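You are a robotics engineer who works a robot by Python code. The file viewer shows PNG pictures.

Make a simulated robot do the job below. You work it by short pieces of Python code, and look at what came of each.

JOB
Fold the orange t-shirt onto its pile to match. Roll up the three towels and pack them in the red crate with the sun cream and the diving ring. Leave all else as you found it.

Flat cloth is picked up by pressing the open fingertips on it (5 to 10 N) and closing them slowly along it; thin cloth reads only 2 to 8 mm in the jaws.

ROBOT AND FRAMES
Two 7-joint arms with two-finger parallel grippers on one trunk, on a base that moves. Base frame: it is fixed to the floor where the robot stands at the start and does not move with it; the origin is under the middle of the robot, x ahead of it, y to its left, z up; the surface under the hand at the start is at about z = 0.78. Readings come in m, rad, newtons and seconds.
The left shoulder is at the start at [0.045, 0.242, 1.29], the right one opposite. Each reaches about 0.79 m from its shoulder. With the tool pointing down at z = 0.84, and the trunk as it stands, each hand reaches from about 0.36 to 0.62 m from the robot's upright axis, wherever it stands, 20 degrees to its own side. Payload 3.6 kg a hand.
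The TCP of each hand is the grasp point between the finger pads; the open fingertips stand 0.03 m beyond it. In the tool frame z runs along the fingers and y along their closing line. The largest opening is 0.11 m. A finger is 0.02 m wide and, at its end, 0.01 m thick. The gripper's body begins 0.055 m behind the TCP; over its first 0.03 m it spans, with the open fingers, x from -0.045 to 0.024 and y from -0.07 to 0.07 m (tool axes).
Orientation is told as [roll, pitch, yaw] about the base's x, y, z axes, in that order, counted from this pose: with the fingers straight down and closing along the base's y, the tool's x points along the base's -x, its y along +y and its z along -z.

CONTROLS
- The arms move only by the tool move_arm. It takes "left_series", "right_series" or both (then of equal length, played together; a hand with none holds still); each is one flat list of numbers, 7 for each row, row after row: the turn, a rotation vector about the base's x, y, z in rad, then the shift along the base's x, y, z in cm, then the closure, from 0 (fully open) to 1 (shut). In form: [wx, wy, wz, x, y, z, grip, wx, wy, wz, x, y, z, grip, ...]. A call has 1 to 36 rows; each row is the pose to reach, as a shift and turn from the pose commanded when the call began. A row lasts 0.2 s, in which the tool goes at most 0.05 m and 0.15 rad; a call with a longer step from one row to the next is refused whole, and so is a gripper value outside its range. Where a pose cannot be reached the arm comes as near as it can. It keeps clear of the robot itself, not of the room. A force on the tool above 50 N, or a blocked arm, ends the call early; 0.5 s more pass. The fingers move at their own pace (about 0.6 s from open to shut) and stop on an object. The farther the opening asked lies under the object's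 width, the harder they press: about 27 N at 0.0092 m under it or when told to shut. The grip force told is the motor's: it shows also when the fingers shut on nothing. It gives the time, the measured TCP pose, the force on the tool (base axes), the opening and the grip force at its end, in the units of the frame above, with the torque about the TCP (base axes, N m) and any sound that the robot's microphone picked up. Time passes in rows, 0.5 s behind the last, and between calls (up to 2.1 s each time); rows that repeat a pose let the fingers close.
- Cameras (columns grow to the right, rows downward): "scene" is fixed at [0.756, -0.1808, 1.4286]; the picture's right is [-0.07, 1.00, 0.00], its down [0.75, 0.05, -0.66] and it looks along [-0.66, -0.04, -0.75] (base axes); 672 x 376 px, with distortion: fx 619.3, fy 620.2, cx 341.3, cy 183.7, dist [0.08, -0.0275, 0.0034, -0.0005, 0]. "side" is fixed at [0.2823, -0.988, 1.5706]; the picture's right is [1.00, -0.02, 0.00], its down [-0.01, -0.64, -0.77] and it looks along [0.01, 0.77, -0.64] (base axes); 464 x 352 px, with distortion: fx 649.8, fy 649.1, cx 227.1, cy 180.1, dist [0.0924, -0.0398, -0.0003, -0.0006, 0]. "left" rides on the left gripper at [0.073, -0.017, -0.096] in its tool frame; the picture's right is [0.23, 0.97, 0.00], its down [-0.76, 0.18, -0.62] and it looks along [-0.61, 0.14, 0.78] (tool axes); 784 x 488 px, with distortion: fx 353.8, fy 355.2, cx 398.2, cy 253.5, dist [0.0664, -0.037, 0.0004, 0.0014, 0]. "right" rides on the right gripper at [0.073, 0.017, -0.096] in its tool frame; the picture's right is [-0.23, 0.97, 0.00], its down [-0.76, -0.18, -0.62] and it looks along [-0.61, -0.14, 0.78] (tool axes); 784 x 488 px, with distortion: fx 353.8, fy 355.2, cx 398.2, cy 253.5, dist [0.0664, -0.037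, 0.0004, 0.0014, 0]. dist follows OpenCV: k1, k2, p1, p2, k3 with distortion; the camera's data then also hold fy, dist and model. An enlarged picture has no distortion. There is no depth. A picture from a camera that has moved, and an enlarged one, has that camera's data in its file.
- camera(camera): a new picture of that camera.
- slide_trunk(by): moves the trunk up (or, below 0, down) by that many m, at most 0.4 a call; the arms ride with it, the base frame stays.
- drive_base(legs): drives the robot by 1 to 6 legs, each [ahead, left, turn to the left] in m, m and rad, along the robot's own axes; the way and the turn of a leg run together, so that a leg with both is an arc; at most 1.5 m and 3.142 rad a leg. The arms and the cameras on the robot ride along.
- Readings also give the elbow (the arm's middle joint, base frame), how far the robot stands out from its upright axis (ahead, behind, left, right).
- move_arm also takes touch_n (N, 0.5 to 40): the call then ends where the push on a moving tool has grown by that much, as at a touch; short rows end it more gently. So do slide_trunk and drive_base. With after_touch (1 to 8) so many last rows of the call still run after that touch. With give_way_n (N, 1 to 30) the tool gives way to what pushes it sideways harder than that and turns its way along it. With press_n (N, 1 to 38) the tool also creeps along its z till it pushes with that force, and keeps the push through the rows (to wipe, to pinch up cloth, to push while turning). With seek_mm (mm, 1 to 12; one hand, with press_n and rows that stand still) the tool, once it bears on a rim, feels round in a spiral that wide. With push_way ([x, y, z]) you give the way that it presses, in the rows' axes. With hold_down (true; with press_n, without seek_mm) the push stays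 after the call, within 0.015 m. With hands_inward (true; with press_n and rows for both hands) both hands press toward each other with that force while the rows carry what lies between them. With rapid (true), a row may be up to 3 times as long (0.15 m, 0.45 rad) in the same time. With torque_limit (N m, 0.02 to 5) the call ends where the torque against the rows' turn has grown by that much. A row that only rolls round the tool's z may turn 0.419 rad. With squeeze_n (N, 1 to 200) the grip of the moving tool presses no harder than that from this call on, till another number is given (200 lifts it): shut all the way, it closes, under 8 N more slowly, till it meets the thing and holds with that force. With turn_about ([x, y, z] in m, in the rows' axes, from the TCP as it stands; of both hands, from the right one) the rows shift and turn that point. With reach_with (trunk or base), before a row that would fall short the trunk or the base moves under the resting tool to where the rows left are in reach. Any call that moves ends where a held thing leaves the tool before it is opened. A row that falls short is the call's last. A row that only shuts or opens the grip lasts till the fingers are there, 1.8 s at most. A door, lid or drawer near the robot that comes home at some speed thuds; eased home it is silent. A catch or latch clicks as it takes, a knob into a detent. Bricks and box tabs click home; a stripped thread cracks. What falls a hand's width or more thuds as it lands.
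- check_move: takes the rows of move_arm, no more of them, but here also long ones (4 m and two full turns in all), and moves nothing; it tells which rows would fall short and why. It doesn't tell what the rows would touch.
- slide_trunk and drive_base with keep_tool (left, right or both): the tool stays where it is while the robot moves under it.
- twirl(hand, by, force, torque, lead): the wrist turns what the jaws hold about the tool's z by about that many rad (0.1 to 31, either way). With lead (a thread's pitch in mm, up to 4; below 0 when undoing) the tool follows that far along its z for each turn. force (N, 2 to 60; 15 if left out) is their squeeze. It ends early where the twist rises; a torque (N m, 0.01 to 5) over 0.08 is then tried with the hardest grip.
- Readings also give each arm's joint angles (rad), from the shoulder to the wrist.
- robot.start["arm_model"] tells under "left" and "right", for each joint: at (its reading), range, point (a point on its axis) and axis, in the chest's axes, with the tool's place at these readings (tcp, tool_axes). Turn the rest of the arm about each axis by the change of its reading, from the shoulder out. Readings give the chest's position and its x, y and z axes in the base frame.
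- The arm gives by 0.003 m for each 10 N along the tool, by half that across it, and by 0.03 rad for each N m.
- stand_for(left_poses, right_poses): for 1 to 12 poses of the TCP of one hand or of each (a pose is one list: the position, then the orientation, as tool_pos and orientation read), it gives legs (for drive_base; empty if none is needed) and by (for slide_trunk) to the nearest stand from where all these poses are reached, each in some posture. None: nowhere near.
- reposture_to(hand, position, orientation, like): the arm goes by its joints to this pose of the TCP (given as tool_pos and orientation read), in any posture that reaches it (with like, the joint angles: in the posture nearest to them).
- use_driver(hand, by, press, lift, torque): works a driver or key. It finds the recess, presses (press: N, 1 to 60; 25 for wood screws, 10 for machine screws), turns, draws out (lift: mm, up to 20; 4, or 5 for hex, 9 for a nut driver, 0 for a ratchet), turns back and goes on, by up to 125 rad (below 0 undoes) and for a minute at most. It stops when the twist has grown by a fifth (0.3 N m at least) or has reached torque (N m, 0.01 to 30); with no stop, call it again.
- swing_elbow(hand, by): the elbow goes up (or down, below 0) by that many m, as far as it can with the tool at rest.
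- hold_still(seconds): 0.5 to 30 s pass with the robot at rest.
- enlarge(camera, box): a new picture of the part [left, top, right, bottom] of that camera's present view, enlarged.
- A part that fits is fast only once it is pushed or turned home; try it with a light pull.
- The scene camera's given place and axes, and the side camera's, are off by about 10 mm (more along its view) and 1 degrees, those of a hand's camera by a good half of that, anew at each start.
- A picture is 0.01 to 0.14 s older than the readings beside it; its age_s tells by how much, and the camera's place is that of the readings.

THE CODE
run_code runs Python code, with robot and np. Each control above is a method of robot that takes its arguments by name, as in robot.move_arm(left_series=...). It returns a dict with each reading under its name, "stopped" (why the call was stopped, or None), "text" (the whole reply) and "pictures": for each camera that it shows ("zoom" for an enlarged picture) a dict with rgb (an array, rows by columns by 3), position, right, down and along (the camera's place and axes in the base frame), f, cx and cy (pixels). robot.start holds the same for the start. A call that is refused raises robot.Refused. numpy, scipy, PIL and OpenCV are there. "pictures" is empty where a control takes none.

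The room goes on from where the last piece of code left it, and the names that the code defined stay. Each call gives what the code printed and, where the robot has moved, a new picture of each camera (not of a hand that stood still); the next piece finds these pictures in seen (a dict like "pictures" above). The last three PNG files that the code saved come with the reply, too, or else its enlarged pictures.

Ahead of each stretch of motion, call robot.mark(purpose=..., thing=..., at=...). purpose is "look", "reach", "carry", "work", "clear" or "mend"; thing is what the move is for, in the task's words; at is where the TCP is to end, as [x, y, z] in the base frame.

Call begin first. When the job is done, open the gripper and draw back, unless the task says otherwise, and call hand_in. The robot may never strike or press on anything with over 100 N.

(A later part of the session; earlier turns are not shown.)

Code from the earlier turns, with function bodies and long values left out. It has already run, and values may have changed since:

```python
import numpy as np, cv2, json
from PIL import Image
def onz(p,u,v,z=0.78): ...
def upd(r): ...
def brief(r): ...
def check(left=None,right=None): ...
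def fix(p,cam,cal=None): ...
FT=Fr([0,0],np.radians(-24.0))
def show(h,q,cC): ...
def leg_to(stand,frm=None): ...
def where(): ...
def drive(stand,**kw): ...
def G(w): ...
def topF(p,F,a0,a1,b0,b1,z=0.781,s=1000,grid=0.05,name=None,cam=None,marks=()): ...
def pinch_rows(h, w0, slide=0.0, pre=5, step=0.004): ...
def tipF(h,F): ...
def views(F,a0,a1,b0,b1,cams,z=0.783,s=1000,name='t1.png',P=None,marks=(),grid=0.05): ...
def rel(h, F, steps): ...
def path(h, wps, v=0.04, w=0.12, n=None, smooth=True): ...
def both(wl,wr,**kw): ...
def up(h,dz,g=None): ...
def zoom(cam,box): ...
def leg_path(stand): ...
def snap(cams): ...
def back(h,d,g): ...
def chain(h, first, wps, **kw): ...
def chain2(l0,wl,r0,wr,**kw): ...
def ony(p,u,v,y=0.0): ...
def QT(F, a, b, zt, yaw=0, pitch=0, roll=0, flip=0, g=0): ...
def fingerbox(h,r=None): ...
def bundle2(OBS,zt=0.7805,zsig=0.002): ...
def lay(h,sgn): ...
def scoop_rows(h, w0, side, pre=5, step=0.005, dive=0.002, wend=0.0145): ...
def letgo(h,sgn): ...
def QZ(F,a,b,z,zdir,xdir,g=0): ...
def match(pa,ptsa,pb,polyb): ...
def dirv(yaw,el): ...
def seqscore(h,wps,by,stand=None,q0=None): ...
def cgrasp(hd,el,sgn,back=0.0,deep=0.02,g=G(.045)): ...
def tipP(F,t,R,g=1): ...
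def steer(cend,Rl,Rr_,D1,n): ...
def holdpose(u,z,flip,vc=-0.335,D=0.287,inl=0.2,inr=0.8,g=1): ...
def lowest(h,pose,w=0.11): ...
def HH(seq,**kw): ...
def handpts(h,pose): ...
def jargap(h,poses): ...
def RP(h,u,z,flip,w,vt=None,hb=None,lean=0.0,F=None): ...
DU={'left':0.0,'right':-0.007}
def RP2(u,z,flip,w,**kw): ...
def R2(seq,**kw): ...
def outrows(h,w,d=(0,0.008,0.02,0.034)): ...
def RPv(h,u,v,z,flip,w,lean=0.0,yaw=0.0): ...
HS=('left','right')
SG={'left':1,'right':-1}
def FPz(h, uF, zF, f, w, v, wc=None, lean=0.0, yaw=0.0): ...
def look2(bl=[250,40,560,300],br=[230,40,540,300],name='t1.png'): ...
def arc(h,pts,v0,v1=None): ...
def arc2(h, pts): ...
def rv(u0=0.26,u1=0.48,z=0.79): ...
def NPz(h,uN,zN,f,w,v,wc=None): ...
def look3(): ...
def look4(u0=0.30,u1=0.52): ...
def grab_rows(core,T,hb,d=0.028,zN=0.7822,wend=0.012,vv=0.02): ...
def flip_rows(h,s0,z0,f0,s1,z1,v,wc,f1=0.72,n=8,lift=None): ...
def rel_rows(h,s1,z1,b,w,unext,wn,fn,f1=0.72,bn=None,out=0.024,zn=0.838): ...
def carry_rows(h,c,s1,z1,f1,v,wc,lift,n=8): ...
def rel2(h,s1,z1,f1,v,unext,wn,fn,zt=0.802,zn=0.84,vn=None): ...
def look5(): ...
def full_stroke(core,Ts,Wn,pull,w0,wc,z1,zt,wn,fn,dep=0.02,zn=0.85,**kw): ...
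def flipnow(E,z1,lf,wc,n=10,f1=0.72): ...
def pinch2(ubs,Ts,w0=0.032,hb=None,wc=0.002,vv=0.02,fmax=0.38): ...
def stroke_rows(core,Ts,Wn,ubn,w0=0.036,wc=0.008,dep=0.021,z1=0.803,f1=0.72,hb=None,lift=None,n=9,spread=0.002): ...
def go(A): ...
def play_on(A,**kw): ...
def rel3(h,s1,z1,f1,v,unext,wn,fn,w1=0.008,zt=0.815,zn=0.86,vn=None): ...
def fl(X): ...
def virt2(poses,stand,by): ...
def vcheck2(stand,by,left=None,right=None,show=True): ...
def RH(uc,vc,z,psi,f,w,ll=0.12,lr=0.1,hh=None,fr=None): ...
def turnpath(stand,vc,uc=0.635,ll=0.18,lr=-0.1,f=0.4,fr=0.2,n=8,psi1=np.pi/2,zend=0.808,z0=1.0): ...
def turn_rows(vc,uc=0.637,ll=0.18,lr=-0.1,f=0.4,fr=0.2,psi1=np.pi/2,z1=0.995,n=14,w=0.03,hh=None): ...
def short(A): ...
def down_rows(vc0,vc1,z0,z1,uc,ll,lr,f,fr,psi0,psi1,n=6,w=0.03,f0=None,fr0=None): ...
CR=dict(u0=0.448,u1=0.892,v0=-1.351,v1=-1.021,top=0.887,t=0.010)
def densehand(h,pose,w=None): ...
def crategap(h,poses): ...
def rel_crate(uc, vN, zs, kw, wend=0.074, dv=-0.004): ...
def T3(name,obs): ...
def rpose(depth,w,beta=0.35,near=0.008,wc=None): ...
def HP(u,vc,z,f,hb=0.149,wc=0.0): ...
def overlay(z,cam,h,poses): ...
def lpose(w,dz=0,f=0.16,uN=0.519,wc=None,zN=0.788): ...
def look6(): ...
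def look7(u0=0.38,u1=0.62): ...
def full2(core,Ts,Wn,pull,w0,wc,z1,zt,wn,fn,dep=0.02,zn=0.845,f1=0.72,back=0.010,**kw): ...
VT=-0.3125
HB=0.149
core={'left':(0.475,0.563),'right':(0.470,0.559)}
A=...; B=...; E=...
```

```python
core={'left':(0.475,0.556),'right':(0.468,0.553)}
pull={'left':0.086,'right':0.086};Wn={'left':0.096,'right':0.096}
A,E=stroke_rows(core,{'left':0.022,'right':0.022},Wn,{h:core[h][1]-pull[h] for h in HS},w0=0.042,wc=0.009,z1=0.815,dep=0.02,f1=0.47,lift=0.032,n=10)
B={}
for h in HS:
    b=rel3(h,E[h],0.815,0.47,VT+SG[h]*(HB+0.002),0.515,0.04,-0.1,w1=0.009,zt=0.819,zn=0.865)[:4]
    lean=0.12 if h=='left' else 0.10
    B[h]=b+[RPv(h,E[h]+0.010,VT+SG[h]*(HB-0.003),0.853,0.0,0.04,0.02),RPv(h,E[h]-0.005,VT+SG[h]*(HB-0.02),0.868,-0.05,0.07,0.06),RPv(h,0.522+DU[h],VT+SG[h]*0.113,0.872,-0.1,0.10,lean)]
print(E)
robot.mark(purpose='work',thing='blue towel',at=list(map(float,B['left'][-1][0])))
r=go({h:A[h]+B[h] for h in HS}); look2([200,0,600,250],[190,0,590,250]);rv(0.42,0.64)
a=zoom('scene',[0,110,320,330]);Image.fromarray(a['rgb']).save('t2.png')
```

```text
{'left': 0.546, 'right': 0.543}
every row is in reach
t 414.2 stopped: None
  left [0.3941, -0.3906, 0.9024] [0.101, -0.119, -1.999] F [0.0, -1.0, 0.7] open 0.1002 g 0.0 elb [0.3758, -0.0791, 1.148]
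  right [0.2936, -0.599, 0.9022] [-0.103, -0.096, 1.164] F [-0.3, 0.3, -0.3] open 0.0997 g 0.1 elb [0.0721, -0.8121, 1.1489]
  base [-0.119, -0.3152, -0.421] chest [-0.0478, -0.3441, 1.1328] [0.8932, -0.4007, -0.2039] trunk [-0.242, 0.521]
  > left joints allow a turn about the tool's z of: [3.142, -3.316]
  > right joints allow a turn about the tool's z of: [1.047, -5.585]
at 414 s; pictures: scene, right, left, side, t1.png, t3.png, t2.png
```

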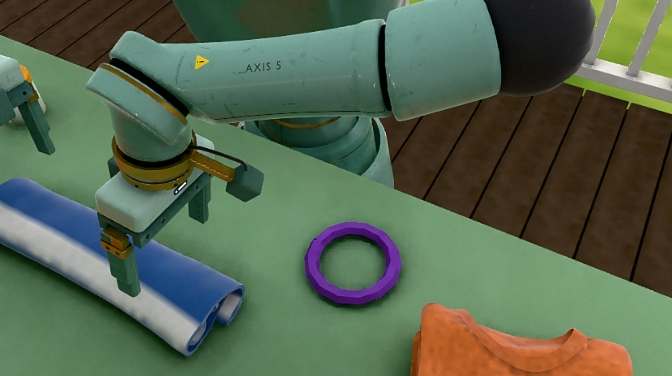

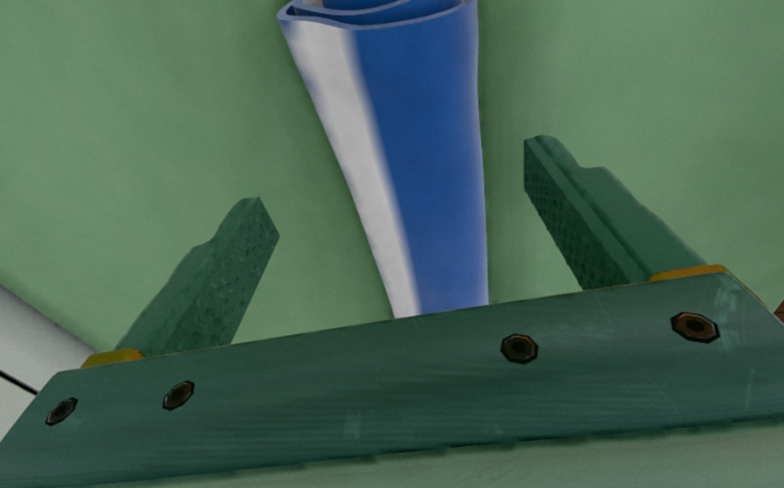

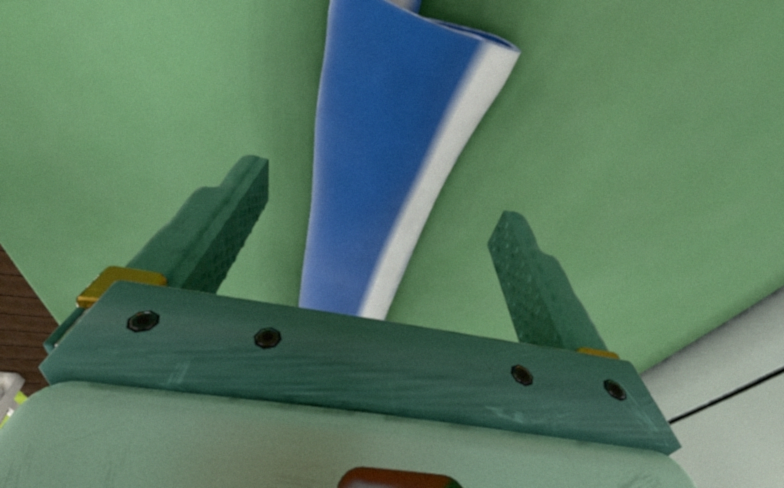

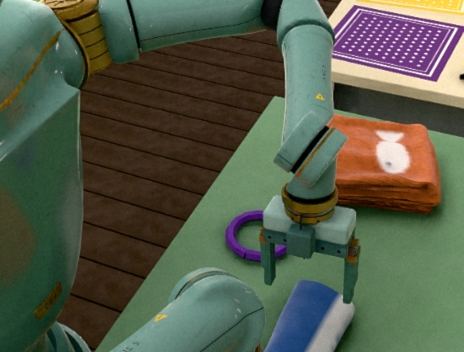

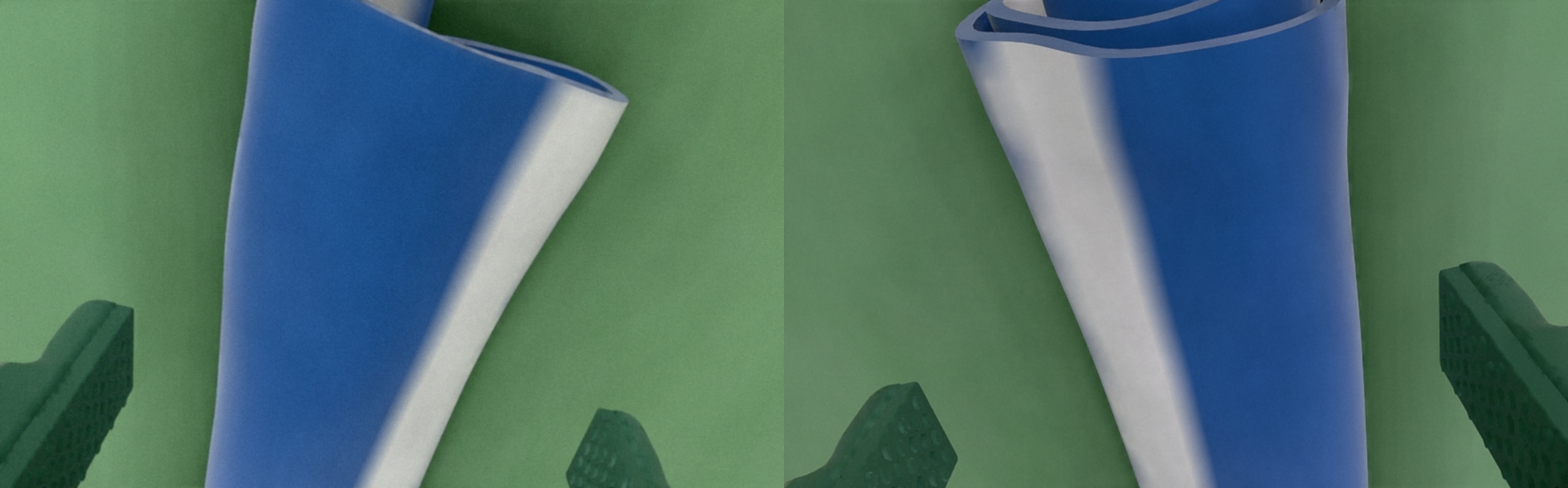

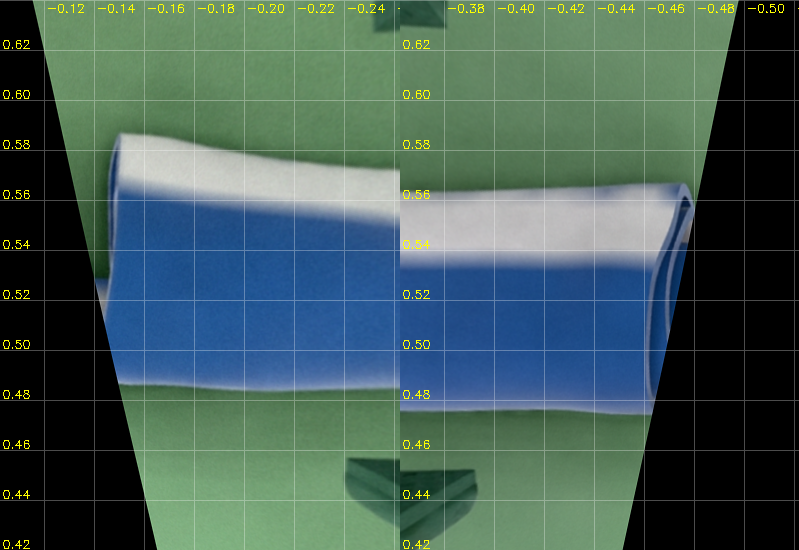

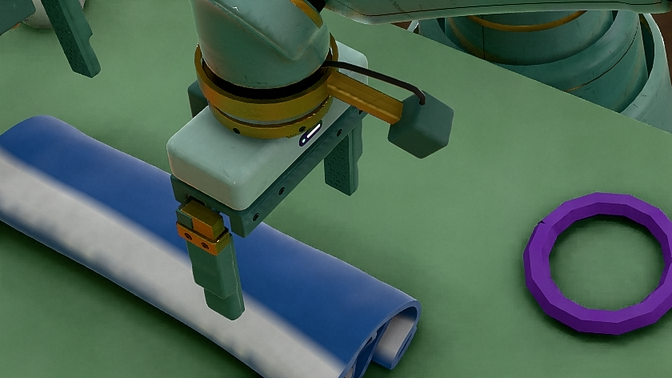

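```python
a=zoom('scene',[150,260,280,370]);Image.fromarray(a['rgb']).save('t1.png')
look2([310,0,530,120],[270,0,500,120],'t2.png')
rv(0.42,0.64,z=0.805)
```

```text
at 414 s; pictures: t1.png, t2.png, t3.png
```

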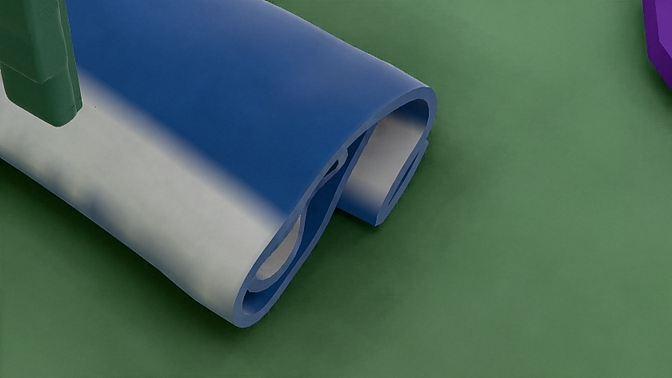

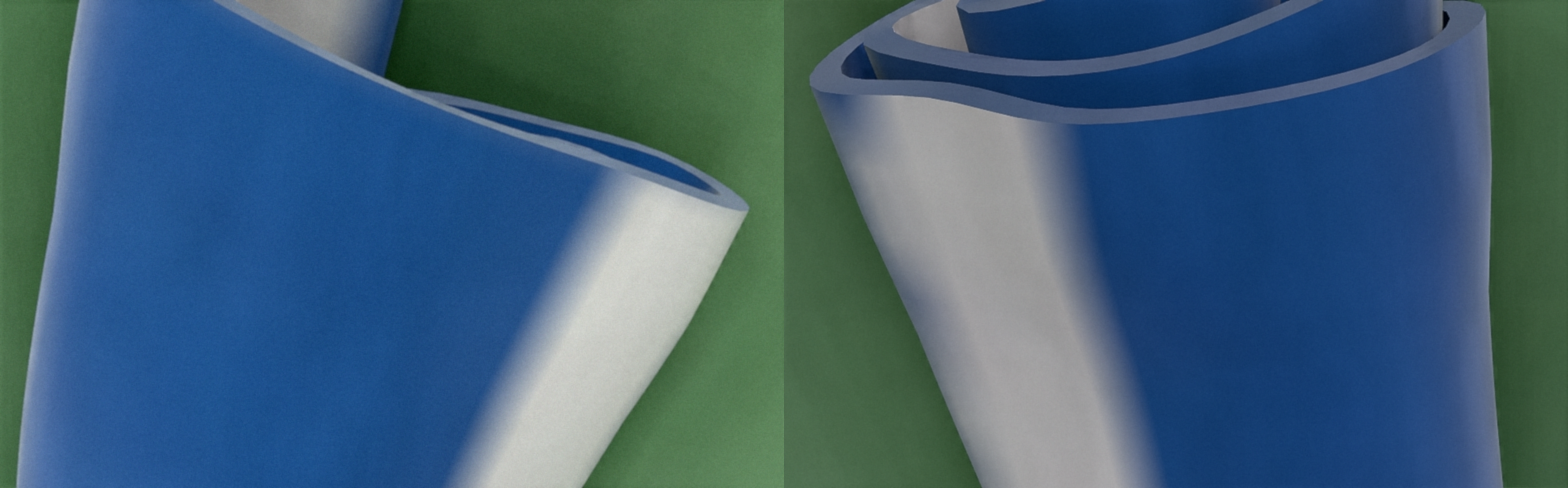

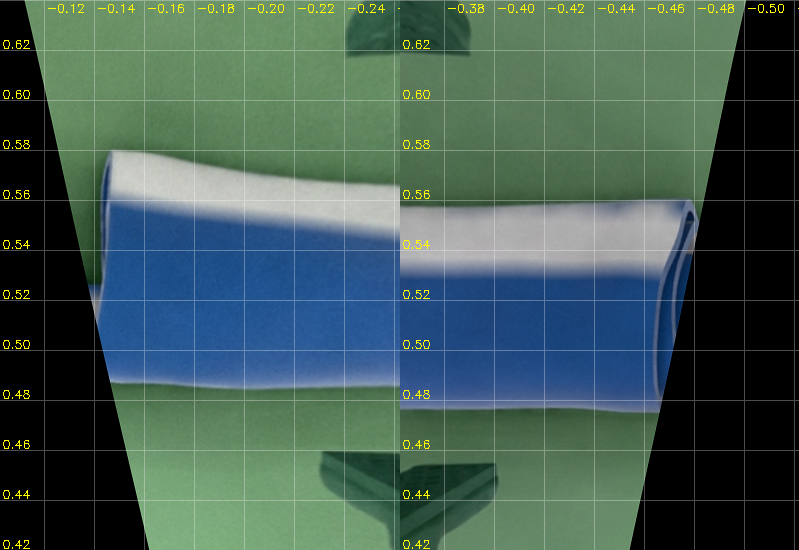

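```python
kw=dict(ll=0.17,lr=-0.15,f=0.4,fr=0.17)
for st,by in [((0.03,-1.025,0),-0.058),((0.03,-1.025,0),-0.03),((0.03,-1.025,0),0),((0.03,-1.0,0),-0.058)]:
    L,R_=turnpath(st,-1.15,uc=0.638,psi1=1.42,zend=0.905,**kw)
    ex=[RH(0.638,v,z,np.pi/2,kw['f'],0.03,kw['ll'],kw['lr'],fr=kw['fr']) for v,z in[(-1.16,0.87),(-1.19,0.83),(-1.215,0.81)]]
    vcheck2(st,by,L+[e[0] for e in ex],R_+[e[1] for e in ex])
print([crategap(h,[e[i] for e in ex]) for i,h in enumerate(HS)])
```

```text
[ 0.03 -1.02  0.  ] -0.058 right hand would fall short: row 4, 5, 6, 7, 8, 9, 10, 11, 12, 13, 14 (row 4: the arm is stretched; short by 0.005 m and 0.017 rad)
[ 0.03 -1.02  0.  ] -0.03 right hand would fall short: row 4, 5, 6, 7, 8, 9, 10, 11, 12, 13, 14 (row 4: the arm is stretched; short by 0.014 m and 0.087 rad)
[ 0.03 -1.02  0.  ] 0 left hand would fall short: row 14 (row 14: joint 2 at its end (1 is at the shoulder); short by 0.01 m and 0.0 rad) | right hand would fall short: row 4, 5, 6, 7, 8, 9, 10, 11, 12, 13, 14 (row 4: the arm is stretched; short by 0.026 m and 0.175 rad)
[ 0.03 -1.    0.  ] -0.058 right hand would fall short: row 5, 6, 7, 8, 9, 10, 11, 12, 13, 14 (row 5: the arm is stretched; short by 0.024 m and 0.175 rad)
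[0.015, 0.067]
at 414 s; pictures: scene, side
```

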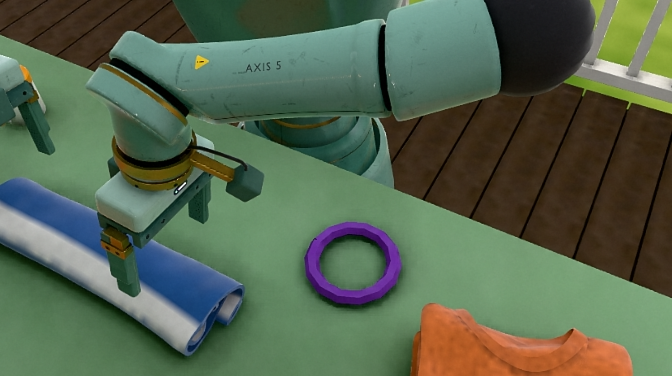

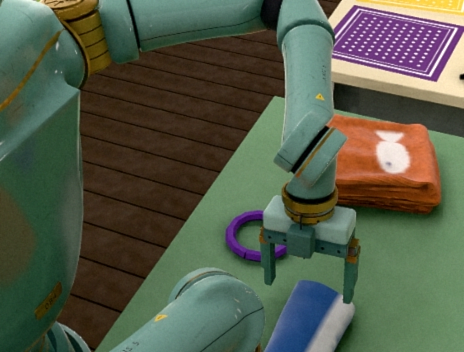

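```python
for st,by in [((0.03,-1.025,0),-0.222),((0.03,-1.025,0),-0.20),((0.03,-1.025,0),-0.164),((0.03,-1.0,0),-0.222)]:
    L,R_=turnpath(st,-1.15,uc=0.638,psi1=1.42,zend=0.905,**kw)
    vcheck2(st,by,L+[e[0] for e in ex],R_+[e[1] for e in ex])
```

```text
[ 0.03 -1.02  0.  ] -0.222 every row is in reach
[ 0.03 -1.02  0.  ] -0.2 right hand would fall short: row 7, 8 (row 7: the arm is stretched; short by 0.004 m and 0.035 rad)
[ 0.03 -1.02  0.  ] -0.164 right hand would fall short: row 6, 7, 8, 9, 10, 11, 12 (row 6: the arm is stretched; short by 0.006 m and 0.052 rad)
[ 0.03 -1.    0.  ] -0.222 every row is in reach
at 414 s; pictures: scene, side
```

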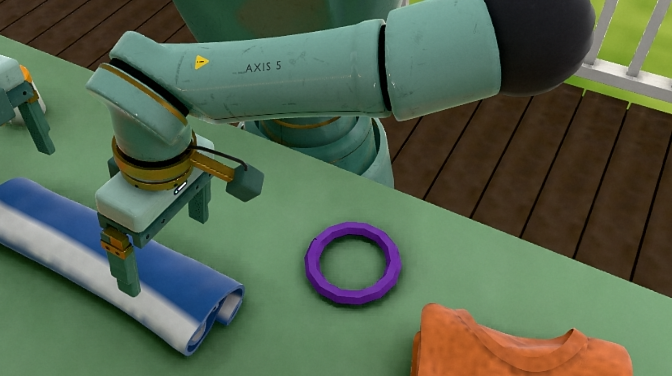

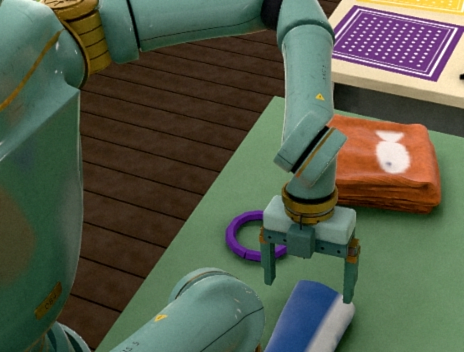

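```python
VB=-0.310;UB={'left':0.527,'right':0.518};LN={'left':0.12,'right':0.10}
P_=lambda h,z,w,dv=0,f=-0.1:RPv(h,UB[h],VB+SG[h]*(0.105+dv),z,f,w,LN[h])
A=both([P_('left',0.835,0.11),P_('left',0.792,0.11)],[P_('right',0.835,0.11),P_('right',0.792,0.11)],v=0.022)
for h in HS: A[h]+=[P_(h,z,w) for z,w in[(0.791,0.09),(0.790,0.07),(0.789,0.052),(0.789,0.04),(0.789,0.032),(0.789,0.032)]]
robot.mark(purpose='reach',thing='blue towel',at=list(map(float,A['left'][-1][0])))
r=go(A); look2([230,0,580,280],[210,0,560,280])
a=zoom('scene',[0,150,320,370]);Image.fromarray(a['rgb']).save('t2.png')
```

```text
every row is in reach
t 417.1 stopped: None
  left [0.3968, -0.3975, 0.8188] [0.103, -0.118, -2.009] F [-0.7, -2.9, 2.2] open 0.0338 g 5.2 elb [0.3789, -0.0969, 1.1009]
  right [0.3007, -0.591, 0.8191] [-0.103, -0.104, 1.169] F [1.7, 2.8, 2.1] open 0.0336 g 6.4 elb [0.086, -0.7991, 1.1011]
  base [-0.119, -0.3152, -0.421] chest [-0.0478, -0.3442, 1.1322] [0.8932, -0.4007, -0.2043] trunk [-0.242, 0.521]
  > left joints allow a turn about the tool's z of: [2.967, -2.967]
  > right joints allow a turn about the tool's z of: [0.873, -5.76]
at 417 s; pictures: scene, right, left, side, t1.png, t2.png
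```

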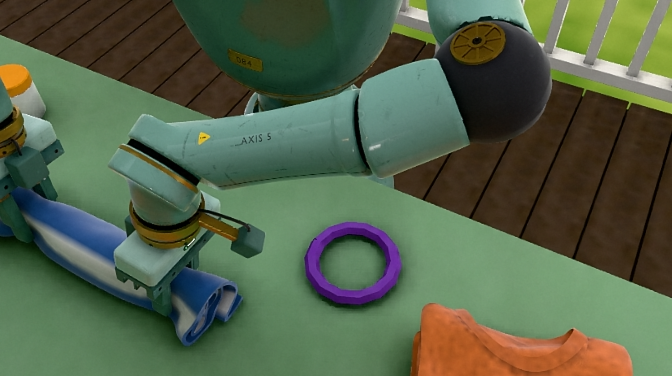

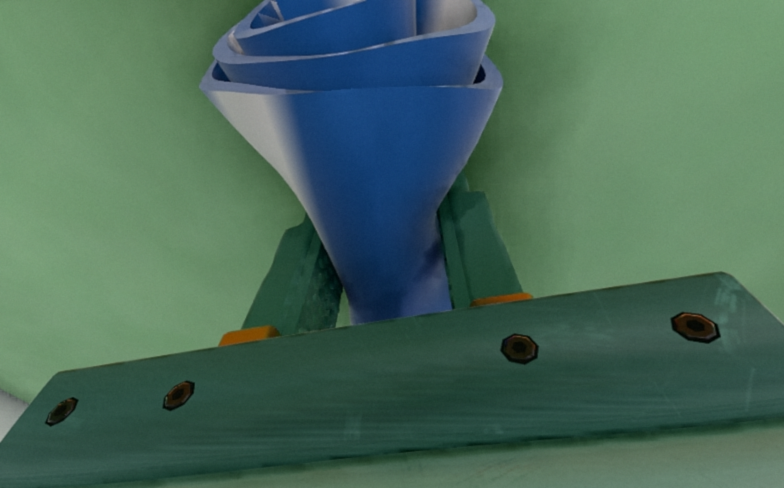

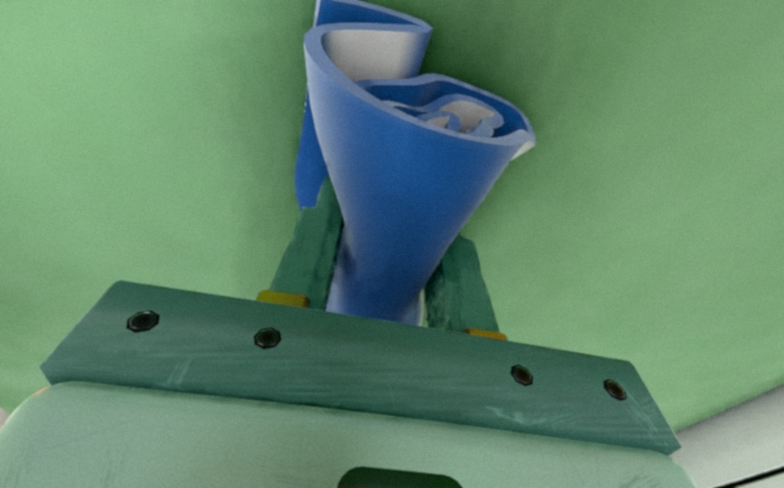

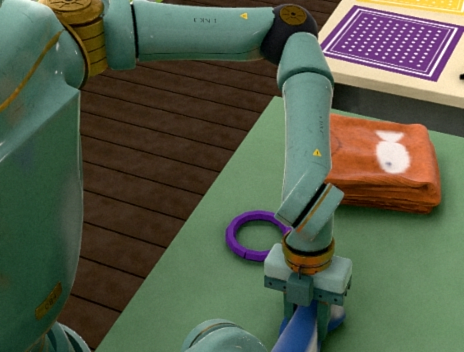

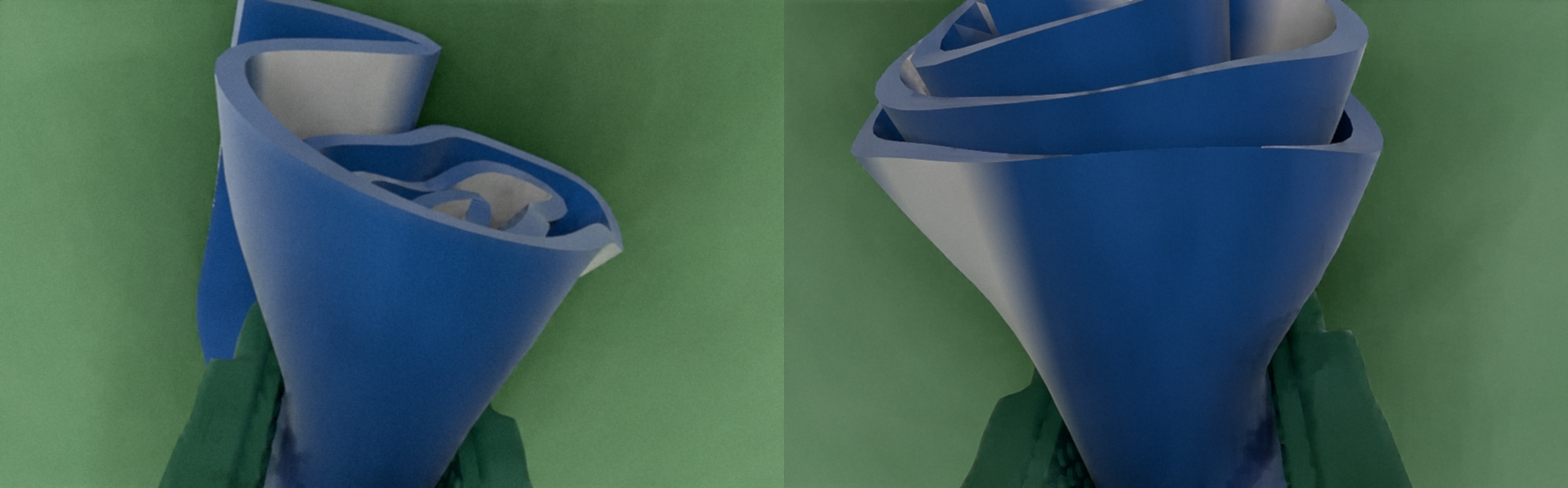

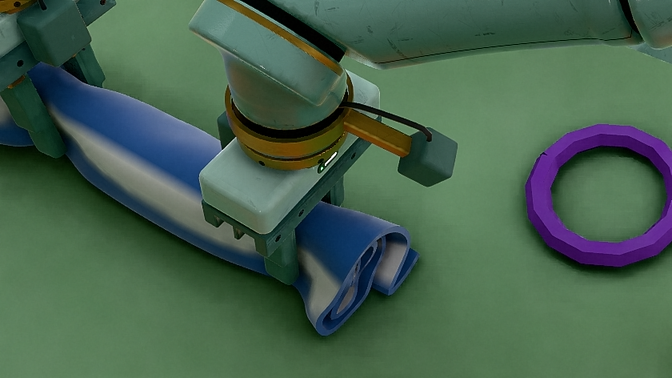

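```python
W_=lambda h,u,z,f,dv:RPv(h,u+(UB[h]-0.5225),VB+SG[h]*(0.105+dv),z,f,0.031,LN[h])
A=both(*[[W_(h,0.5225,0.80,-0.1,0.001),W_(h,0.524,0.85,-0.07,0.0025),W_(h,0.54,1.06,0.05,0.0025)] for h in HS],v=0.028)
robot.mark(purpose='carry',thing='blue towel',at=list(map(float,A['left'][-1][0])))
r=go(A); look2([230,0,580,280],[210,0,560,280])
```

```text
every row is in reach
t 419.6 stopped: None
  left [0.4177, -0.4034, 1.0879] [-0.058, -0.124, -1.976] F [-1.7, -4.4, -0.3] open 0.033 g 3.6 elb [0.3559, -0.109, 1.2479]
  right [0.3192, -0.6026, 1.0877] [0.052, -0.094, 1.141] F [1.2, 3.8, -0.8] open 0.0333 g 5.5 elb [0.075, -0.775, 1.2509]
  base [-0.119, -0.3152, -0.421] chest [-0.0486, -0.344, 1.1344] [0.8936, -0.4009, -0.202] trunk [-0.242, 0.521]
  > left joints allow a turn about the tool's z of: [3.665, -3.316]
  > right joints allow a turn about the tool's z of: [1.047, -4.887]
at 420 s; pictures: scene, right, left, side, t1.png
```

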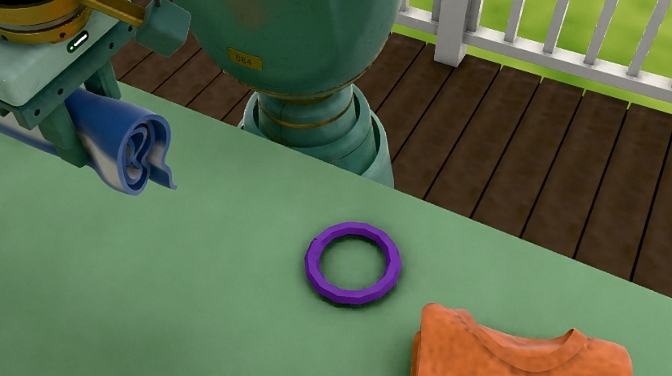

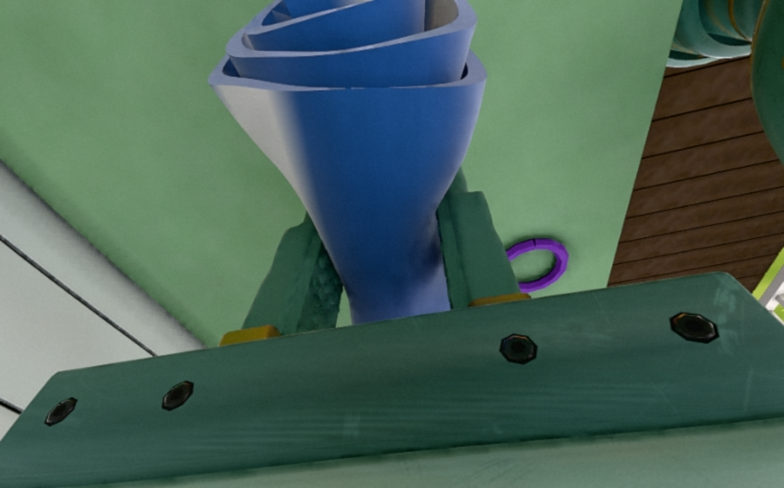

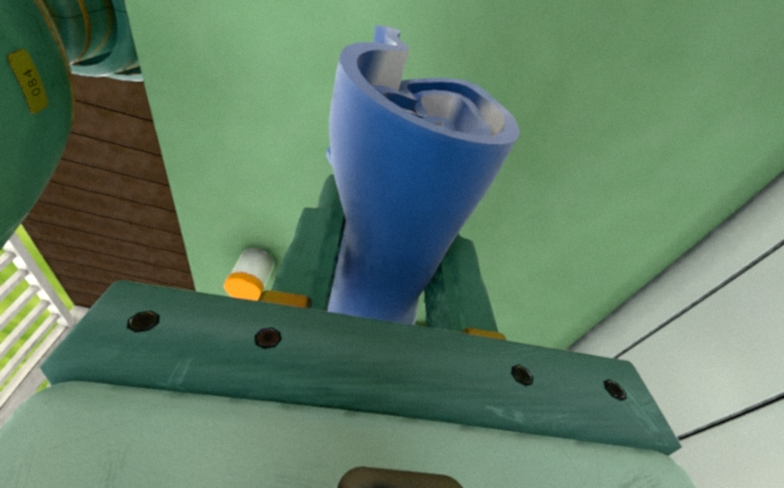

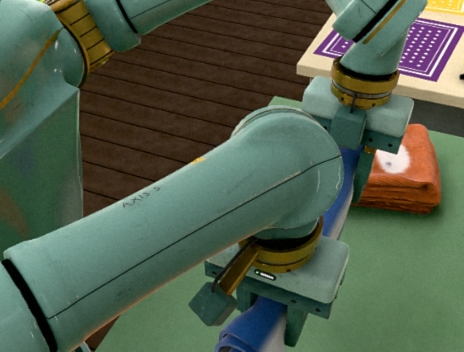

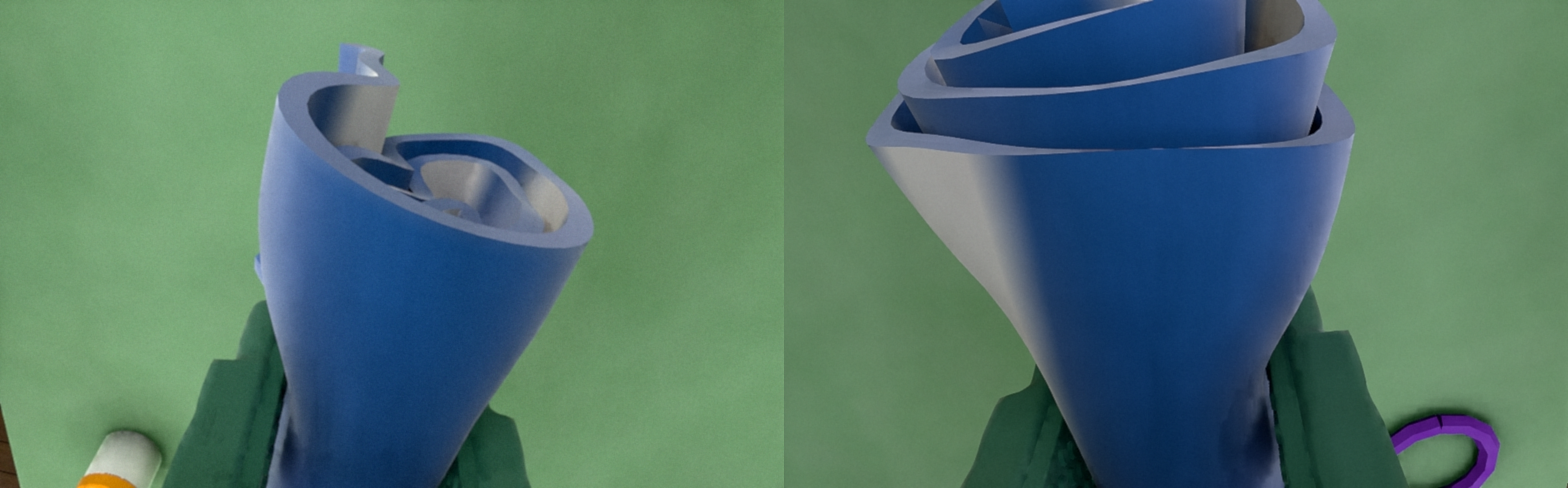

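```python
robot.mark(purpose='carry',thing='blue towel',at=list(map(float,FT.w(0.55,-0.995,1.03))))
r=drive((0.028,-1.02,0))
r=upd(robot.slide_trunk(by=-0.058));brief(r)
print(tipF('left',FT),tipF('right',FT))
```

```text
t 423.9 stopped: None
  left [0.1459, -1.033, 1.089] [-0.058, -0.124, -1.978] F [-1.2, -4.2, 0.1] open 0.033 g 3.3 elb [0.0849, -0.738, 1.2479]
  right [0.0462, -1.2317, 1.0885] [0.056, -0.098, 1.141] F [1.3, 3.2, -0.7] open 0.0333 g 5.1 elb [-0.1979, -1.4031, 1.2508]
  base [-0.3864, -0.9398, -0.42] chest [-0.3208, -0.9724, 1.1345] [0.8928, -0.4027, -0.2019] trunk [-0.245, 0.518]
stand [ 2.900e-02 -1.016e+00 -1.000e-03]
t 425.2 stopped: None
  left [0.1448, -1.0323, 1.0314] [-0.056, -0.126, -1.976] F [-1.6, -3.4, 0.1] open 0.033 g 3.2 elb [0.1141, -0.7339, 1.165]
  right [0.0457, -1.2308, 1.0314] [0.052, -0.103, 1.144] F [0.8, 2.7, -0.8] open 0.0333 g 5.5 elb [-0.1821, -1.4251, 1.177]
  base [-0.3863, -0.9395, -0.42] chest [-0.3006, -0.981, 1.0781] [0.879, -0.3964, -0.265] trunk [-0.187, 0.576]
[ 0.55052813 -0.88794422  1.00168448] [ 0.54082563 -1.10271127  1.00159933]
at 425 s; pictures: scene, right, left, side
```

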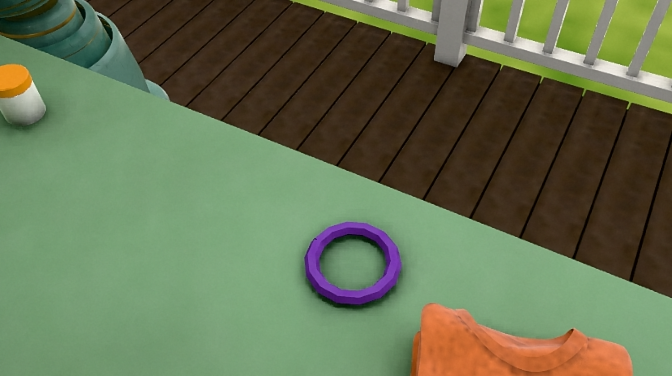

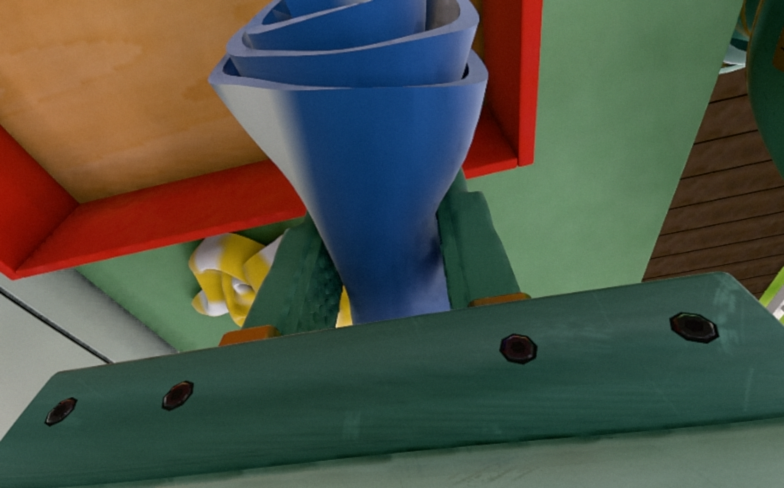

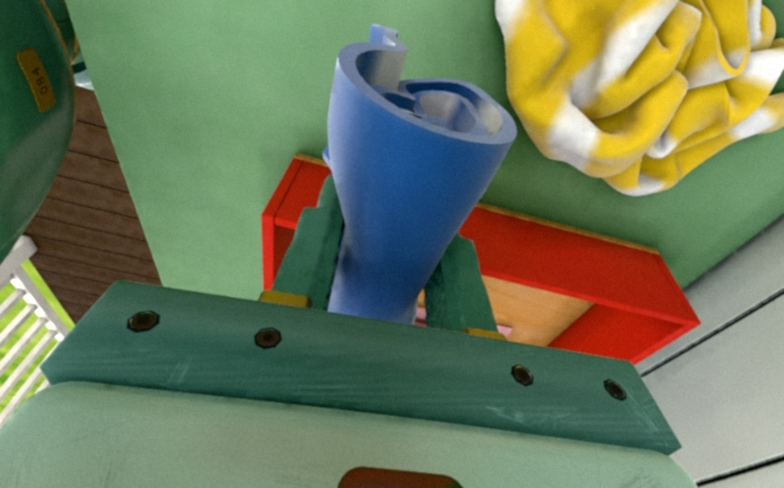

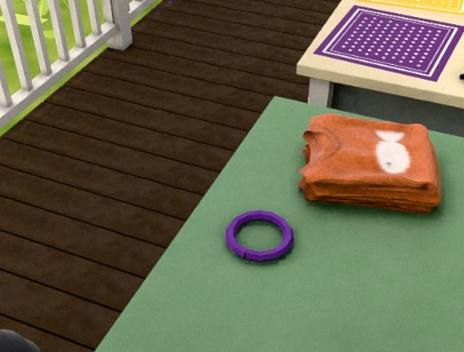

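```python
pl=fix(seen['left'],'left');pr=fix(seen['right'],'right')
print(fl(onz(pl,262,213,0.887)),fl(onz(pl,699,323,0.887)),fl(onz(pr,533,163,0.887)),fl(onz(pr,12,278,0.887)))
T3('near-left',[(pl,262,213),(pr,533,163)]);T3('far-left',[(pl,699,323),(pr,12,278)])
print(CR)
```

```text
[ 0.451 -1.018  0.887] [ 0.892 -1.024  0.887] [ 0.445 -1.023  0.887] [ 0.882 -1.029  0.887]
near-left [ 0.447 -1.022  0.884] [0.0032, 0.0032]
far-left [ 0.892 -1.025  0.884] [0.0028, 0.0028]
{'u0': 0.448, 'u1': 0.892, 'v0': -1.351, 'v1': -1.021, 'top': 0.887, 't': 0.01}
at 425 s; pictures: none, as the robot has not moved
```

```python
UC=0.646
A=turn_rows(-1.15,uc=UC,psi1=1.42,z1=0.975,w=0.031,**kw)
D=down_rows(-1.15,-1.16,0.975,0.905,UC,kw['ll'],kw['lr'],kw['f'],kw['fr'],1.42,np.pi/2,n=4,w=0.031)
A={h:A[h]+D[h] for h in HS}
print([crategap(h,A[h]) for h in HS])
robot.mark(purpose='carry',thing='blue towel',at=list(map(float,A['left'][-1][0])))
r=go(A)
```

```text
[0.071, 0.095]
right hand would fall short: row 12, 13, 14 (row 12: the arm is stretched; short by 0.007 m and 0.052 rad; another posture of the arm reaches the last pose; with reach_with the robot looks for a place from which the rows are in reach)
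at 425 s; pictures: scene, side
```

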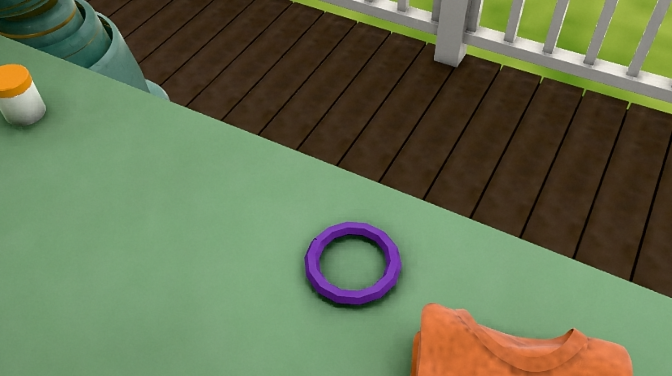

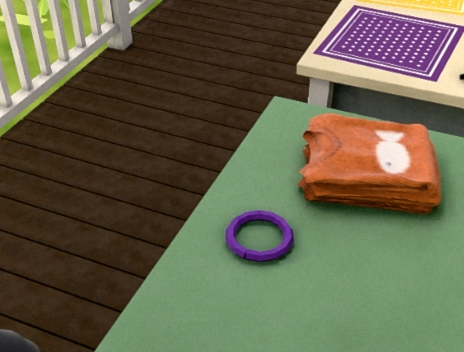

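```python
def RHk(u,v,z,psi=np.pi/2,w=0.031,f=None,fr=None): return RH(u,v,z,psi,kw['f'] if f is None else f,w,kw['ll'],kw['lr'],fr=kw['fr'] if fr is None else fr)
A=turn_rows(-1.15,uc=0.636,psi1=1.42,z1=0.97,w=0.031,**kw)
D=[RHk(0.638,-1.151,0.955,1.50),RHk(0.641,-1.153,0.938,1.57),RHk(0.644,-1.156,0.92),RHk(0.646,-1.16,0.905)]
A={h:A[h]+[d[i] for d in D] for i,h in enumerate(HS)}
print([crategap(h,A[h]) for h in HS])
r=go(A)
```

```text
[0.071, 0.095]
every row is in reach
note: stopped in row 9 (left hand): the held thing left the tool;  0.0314 0.0325
t 430.4 stopped: None
  left [0.0206, -1.2667, 0.9321] [-0.407, -0.155, -0.349] F [1.5, -1.6, 0.7] open 0.0314 g 1.3 elb [0.065, -0.915, 1.192]
  right [0.2142, -1.3595, 0.9342] [0.171, 0.145, 2.747] F [-1.4, 1.5, -0.4] open 0.0322 g 2.5 elb [-0.0888, -1.3091, 1.1172]
  base [-0.3863, -0.9396, -0.42] chest [-0.2994, -0.9817, 1.078] [0.8787, -0.3963, -0.2661] trunk [-0.188, 0.575]
  > left joints allow a turn about the tool's z of: [5.061, -1.745]
  > right joints allow a turn about the tool's z of: [3.142, -2.967]
at 430 s; pictures: scene, right, left, side
```

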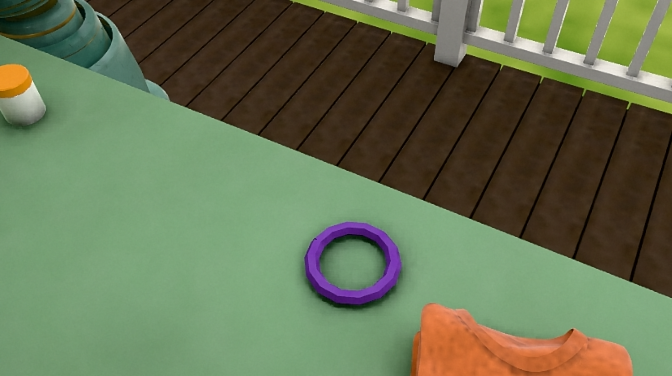

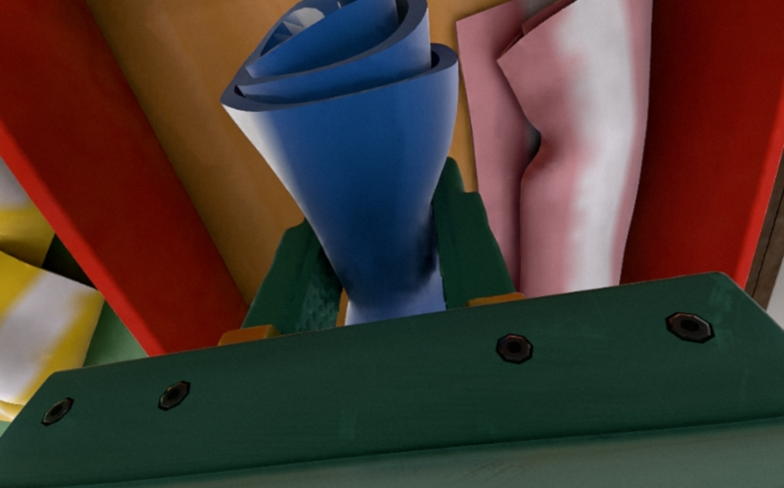

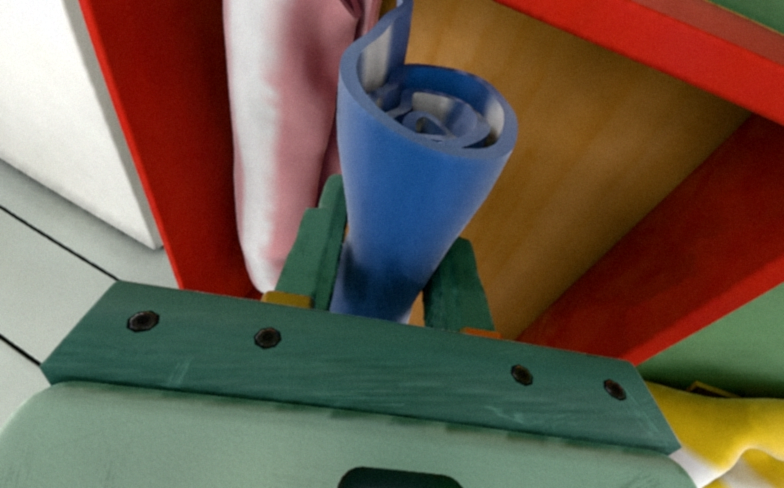

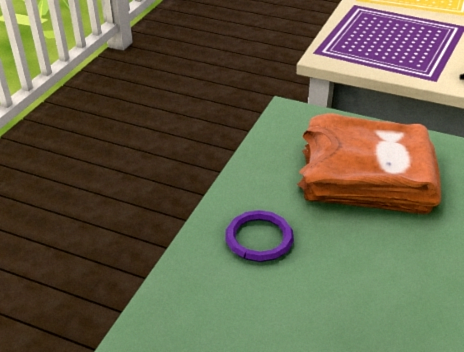

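```python
views(FT,0.44,0.90,-1.37,-1.0,['left','right'],z=0.80,s=1600,name='t1.png',grid=0.02)
pl=fix(seen['left'],'left');pr=fix(seen['right'],'right')
print('tail',fl(onz(pr,457,22,0.79)),fl(onz(pr,478,190,0.79)),'roll edge',fl(onz(pr,498,62,0.805)),fl(onz(pr,521,200,0.805)),'right side',fl(onz(pr,622,280,0.81)),fl(onz(pr,652,20,0.81)))
print(tipF('left',FT),tipF('right',FT))
```

```text
tail [ 0.803 -1.225  0.79 ] [ 0.697 -1.227  0.79 ] roll edge [ 0.778 -1.243  0.805] [ 0.687 -1.253  0.805] right side [ 0.596 -1.331  0.81 ] [ 0.779 -1.332  0.81 ]
[ 0.53910422 -1.160359    0.9048809 ] [ 0.75303416 -1.15984186  0.90494778]
at 430 s; pictures: t1.png
```

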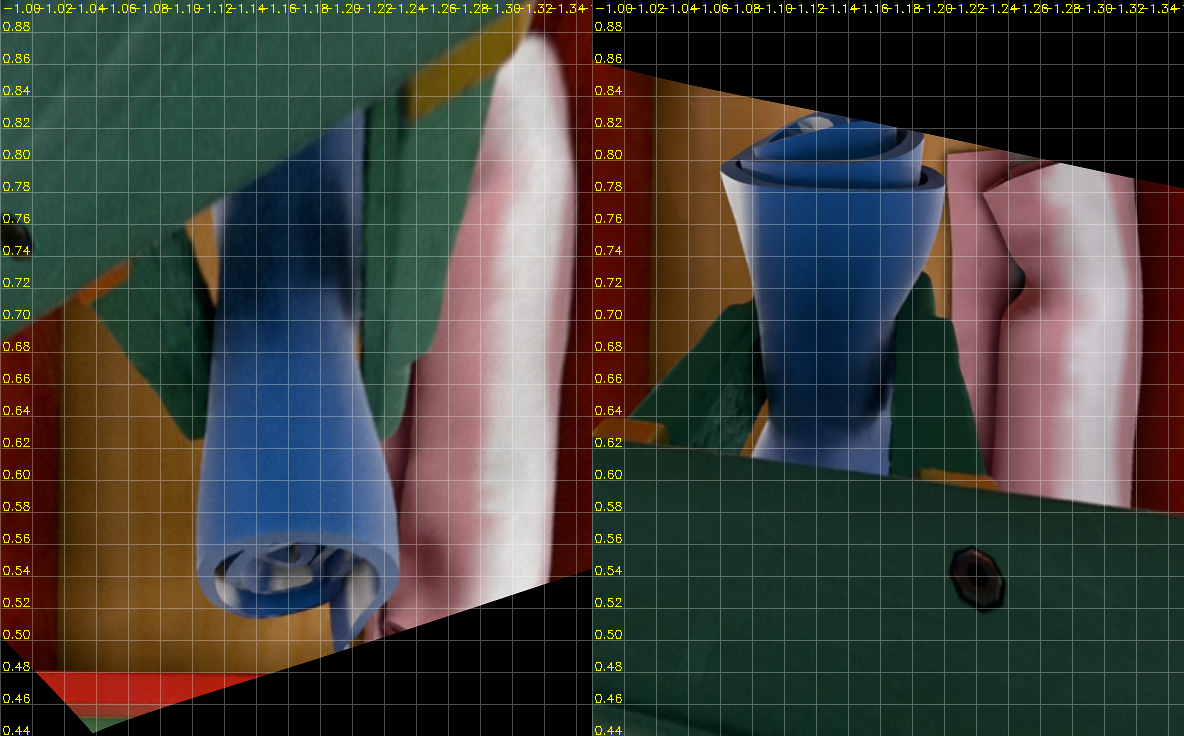

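```python
D=[RHk(UC,v,z,w=0.031) for v,z in[(-1.156,0.885),(-1.152,0.862),(-1.153,0.843),(-1.161,0.830),(-1.175,0.822),(-1.191,0.816),(-1.206,0.812),(-1.218,0.810)]]
A={h:[d[i] for d in D] for i,h in enumerate(HS)}
print([[crategap(h,[p]) for p in A[h]] for h in HS])
robot.mark(purpose='carry',thing='blue towel',at=list(map(float,A['left'][-1][0])))
if min(crategap(h,A[h]) for h in HS)>0.008: r=go(A)
```

```text
[[0.053, 0.033, 0.025, 0.026, 0.025, 0.019, 0.015, 0.014], [0.076, 0.055, 0.045, 0.048, 0.061, 0.07, 0.067, 0.065]]
every row is in reach
t 432.5 stopped: None
  left [-0.0035, -1.3179, 0.8376] [-0.407, -0.157, -0.349] F [2.5, -0.8, 2.7] open 0.0317 g 2.8 elb [0.043, -0.9779, 1.1261]
  right [0.1906, -1.4123, 0.839] [0.169, 0.145, 2.747] F [-2.9, 2.1, 1.3] open 0.0323 g 2.7 elb [-0.1069, -1.3591, 1.0752]
  base [-0.3863, -0.9395, -0.42] chest [-0.2995, -0.9809, 1.0784] [0.879, -0.3963, -0.2653] trunk [-0.188, 0.575]
  > left joints allow a turn about the tool's z of: [4.887, -1.571]
  > right joints allow a turn about the tool's z of: [2.967, -2.967]
at 432 s; pictures: scene, right, left, side
```

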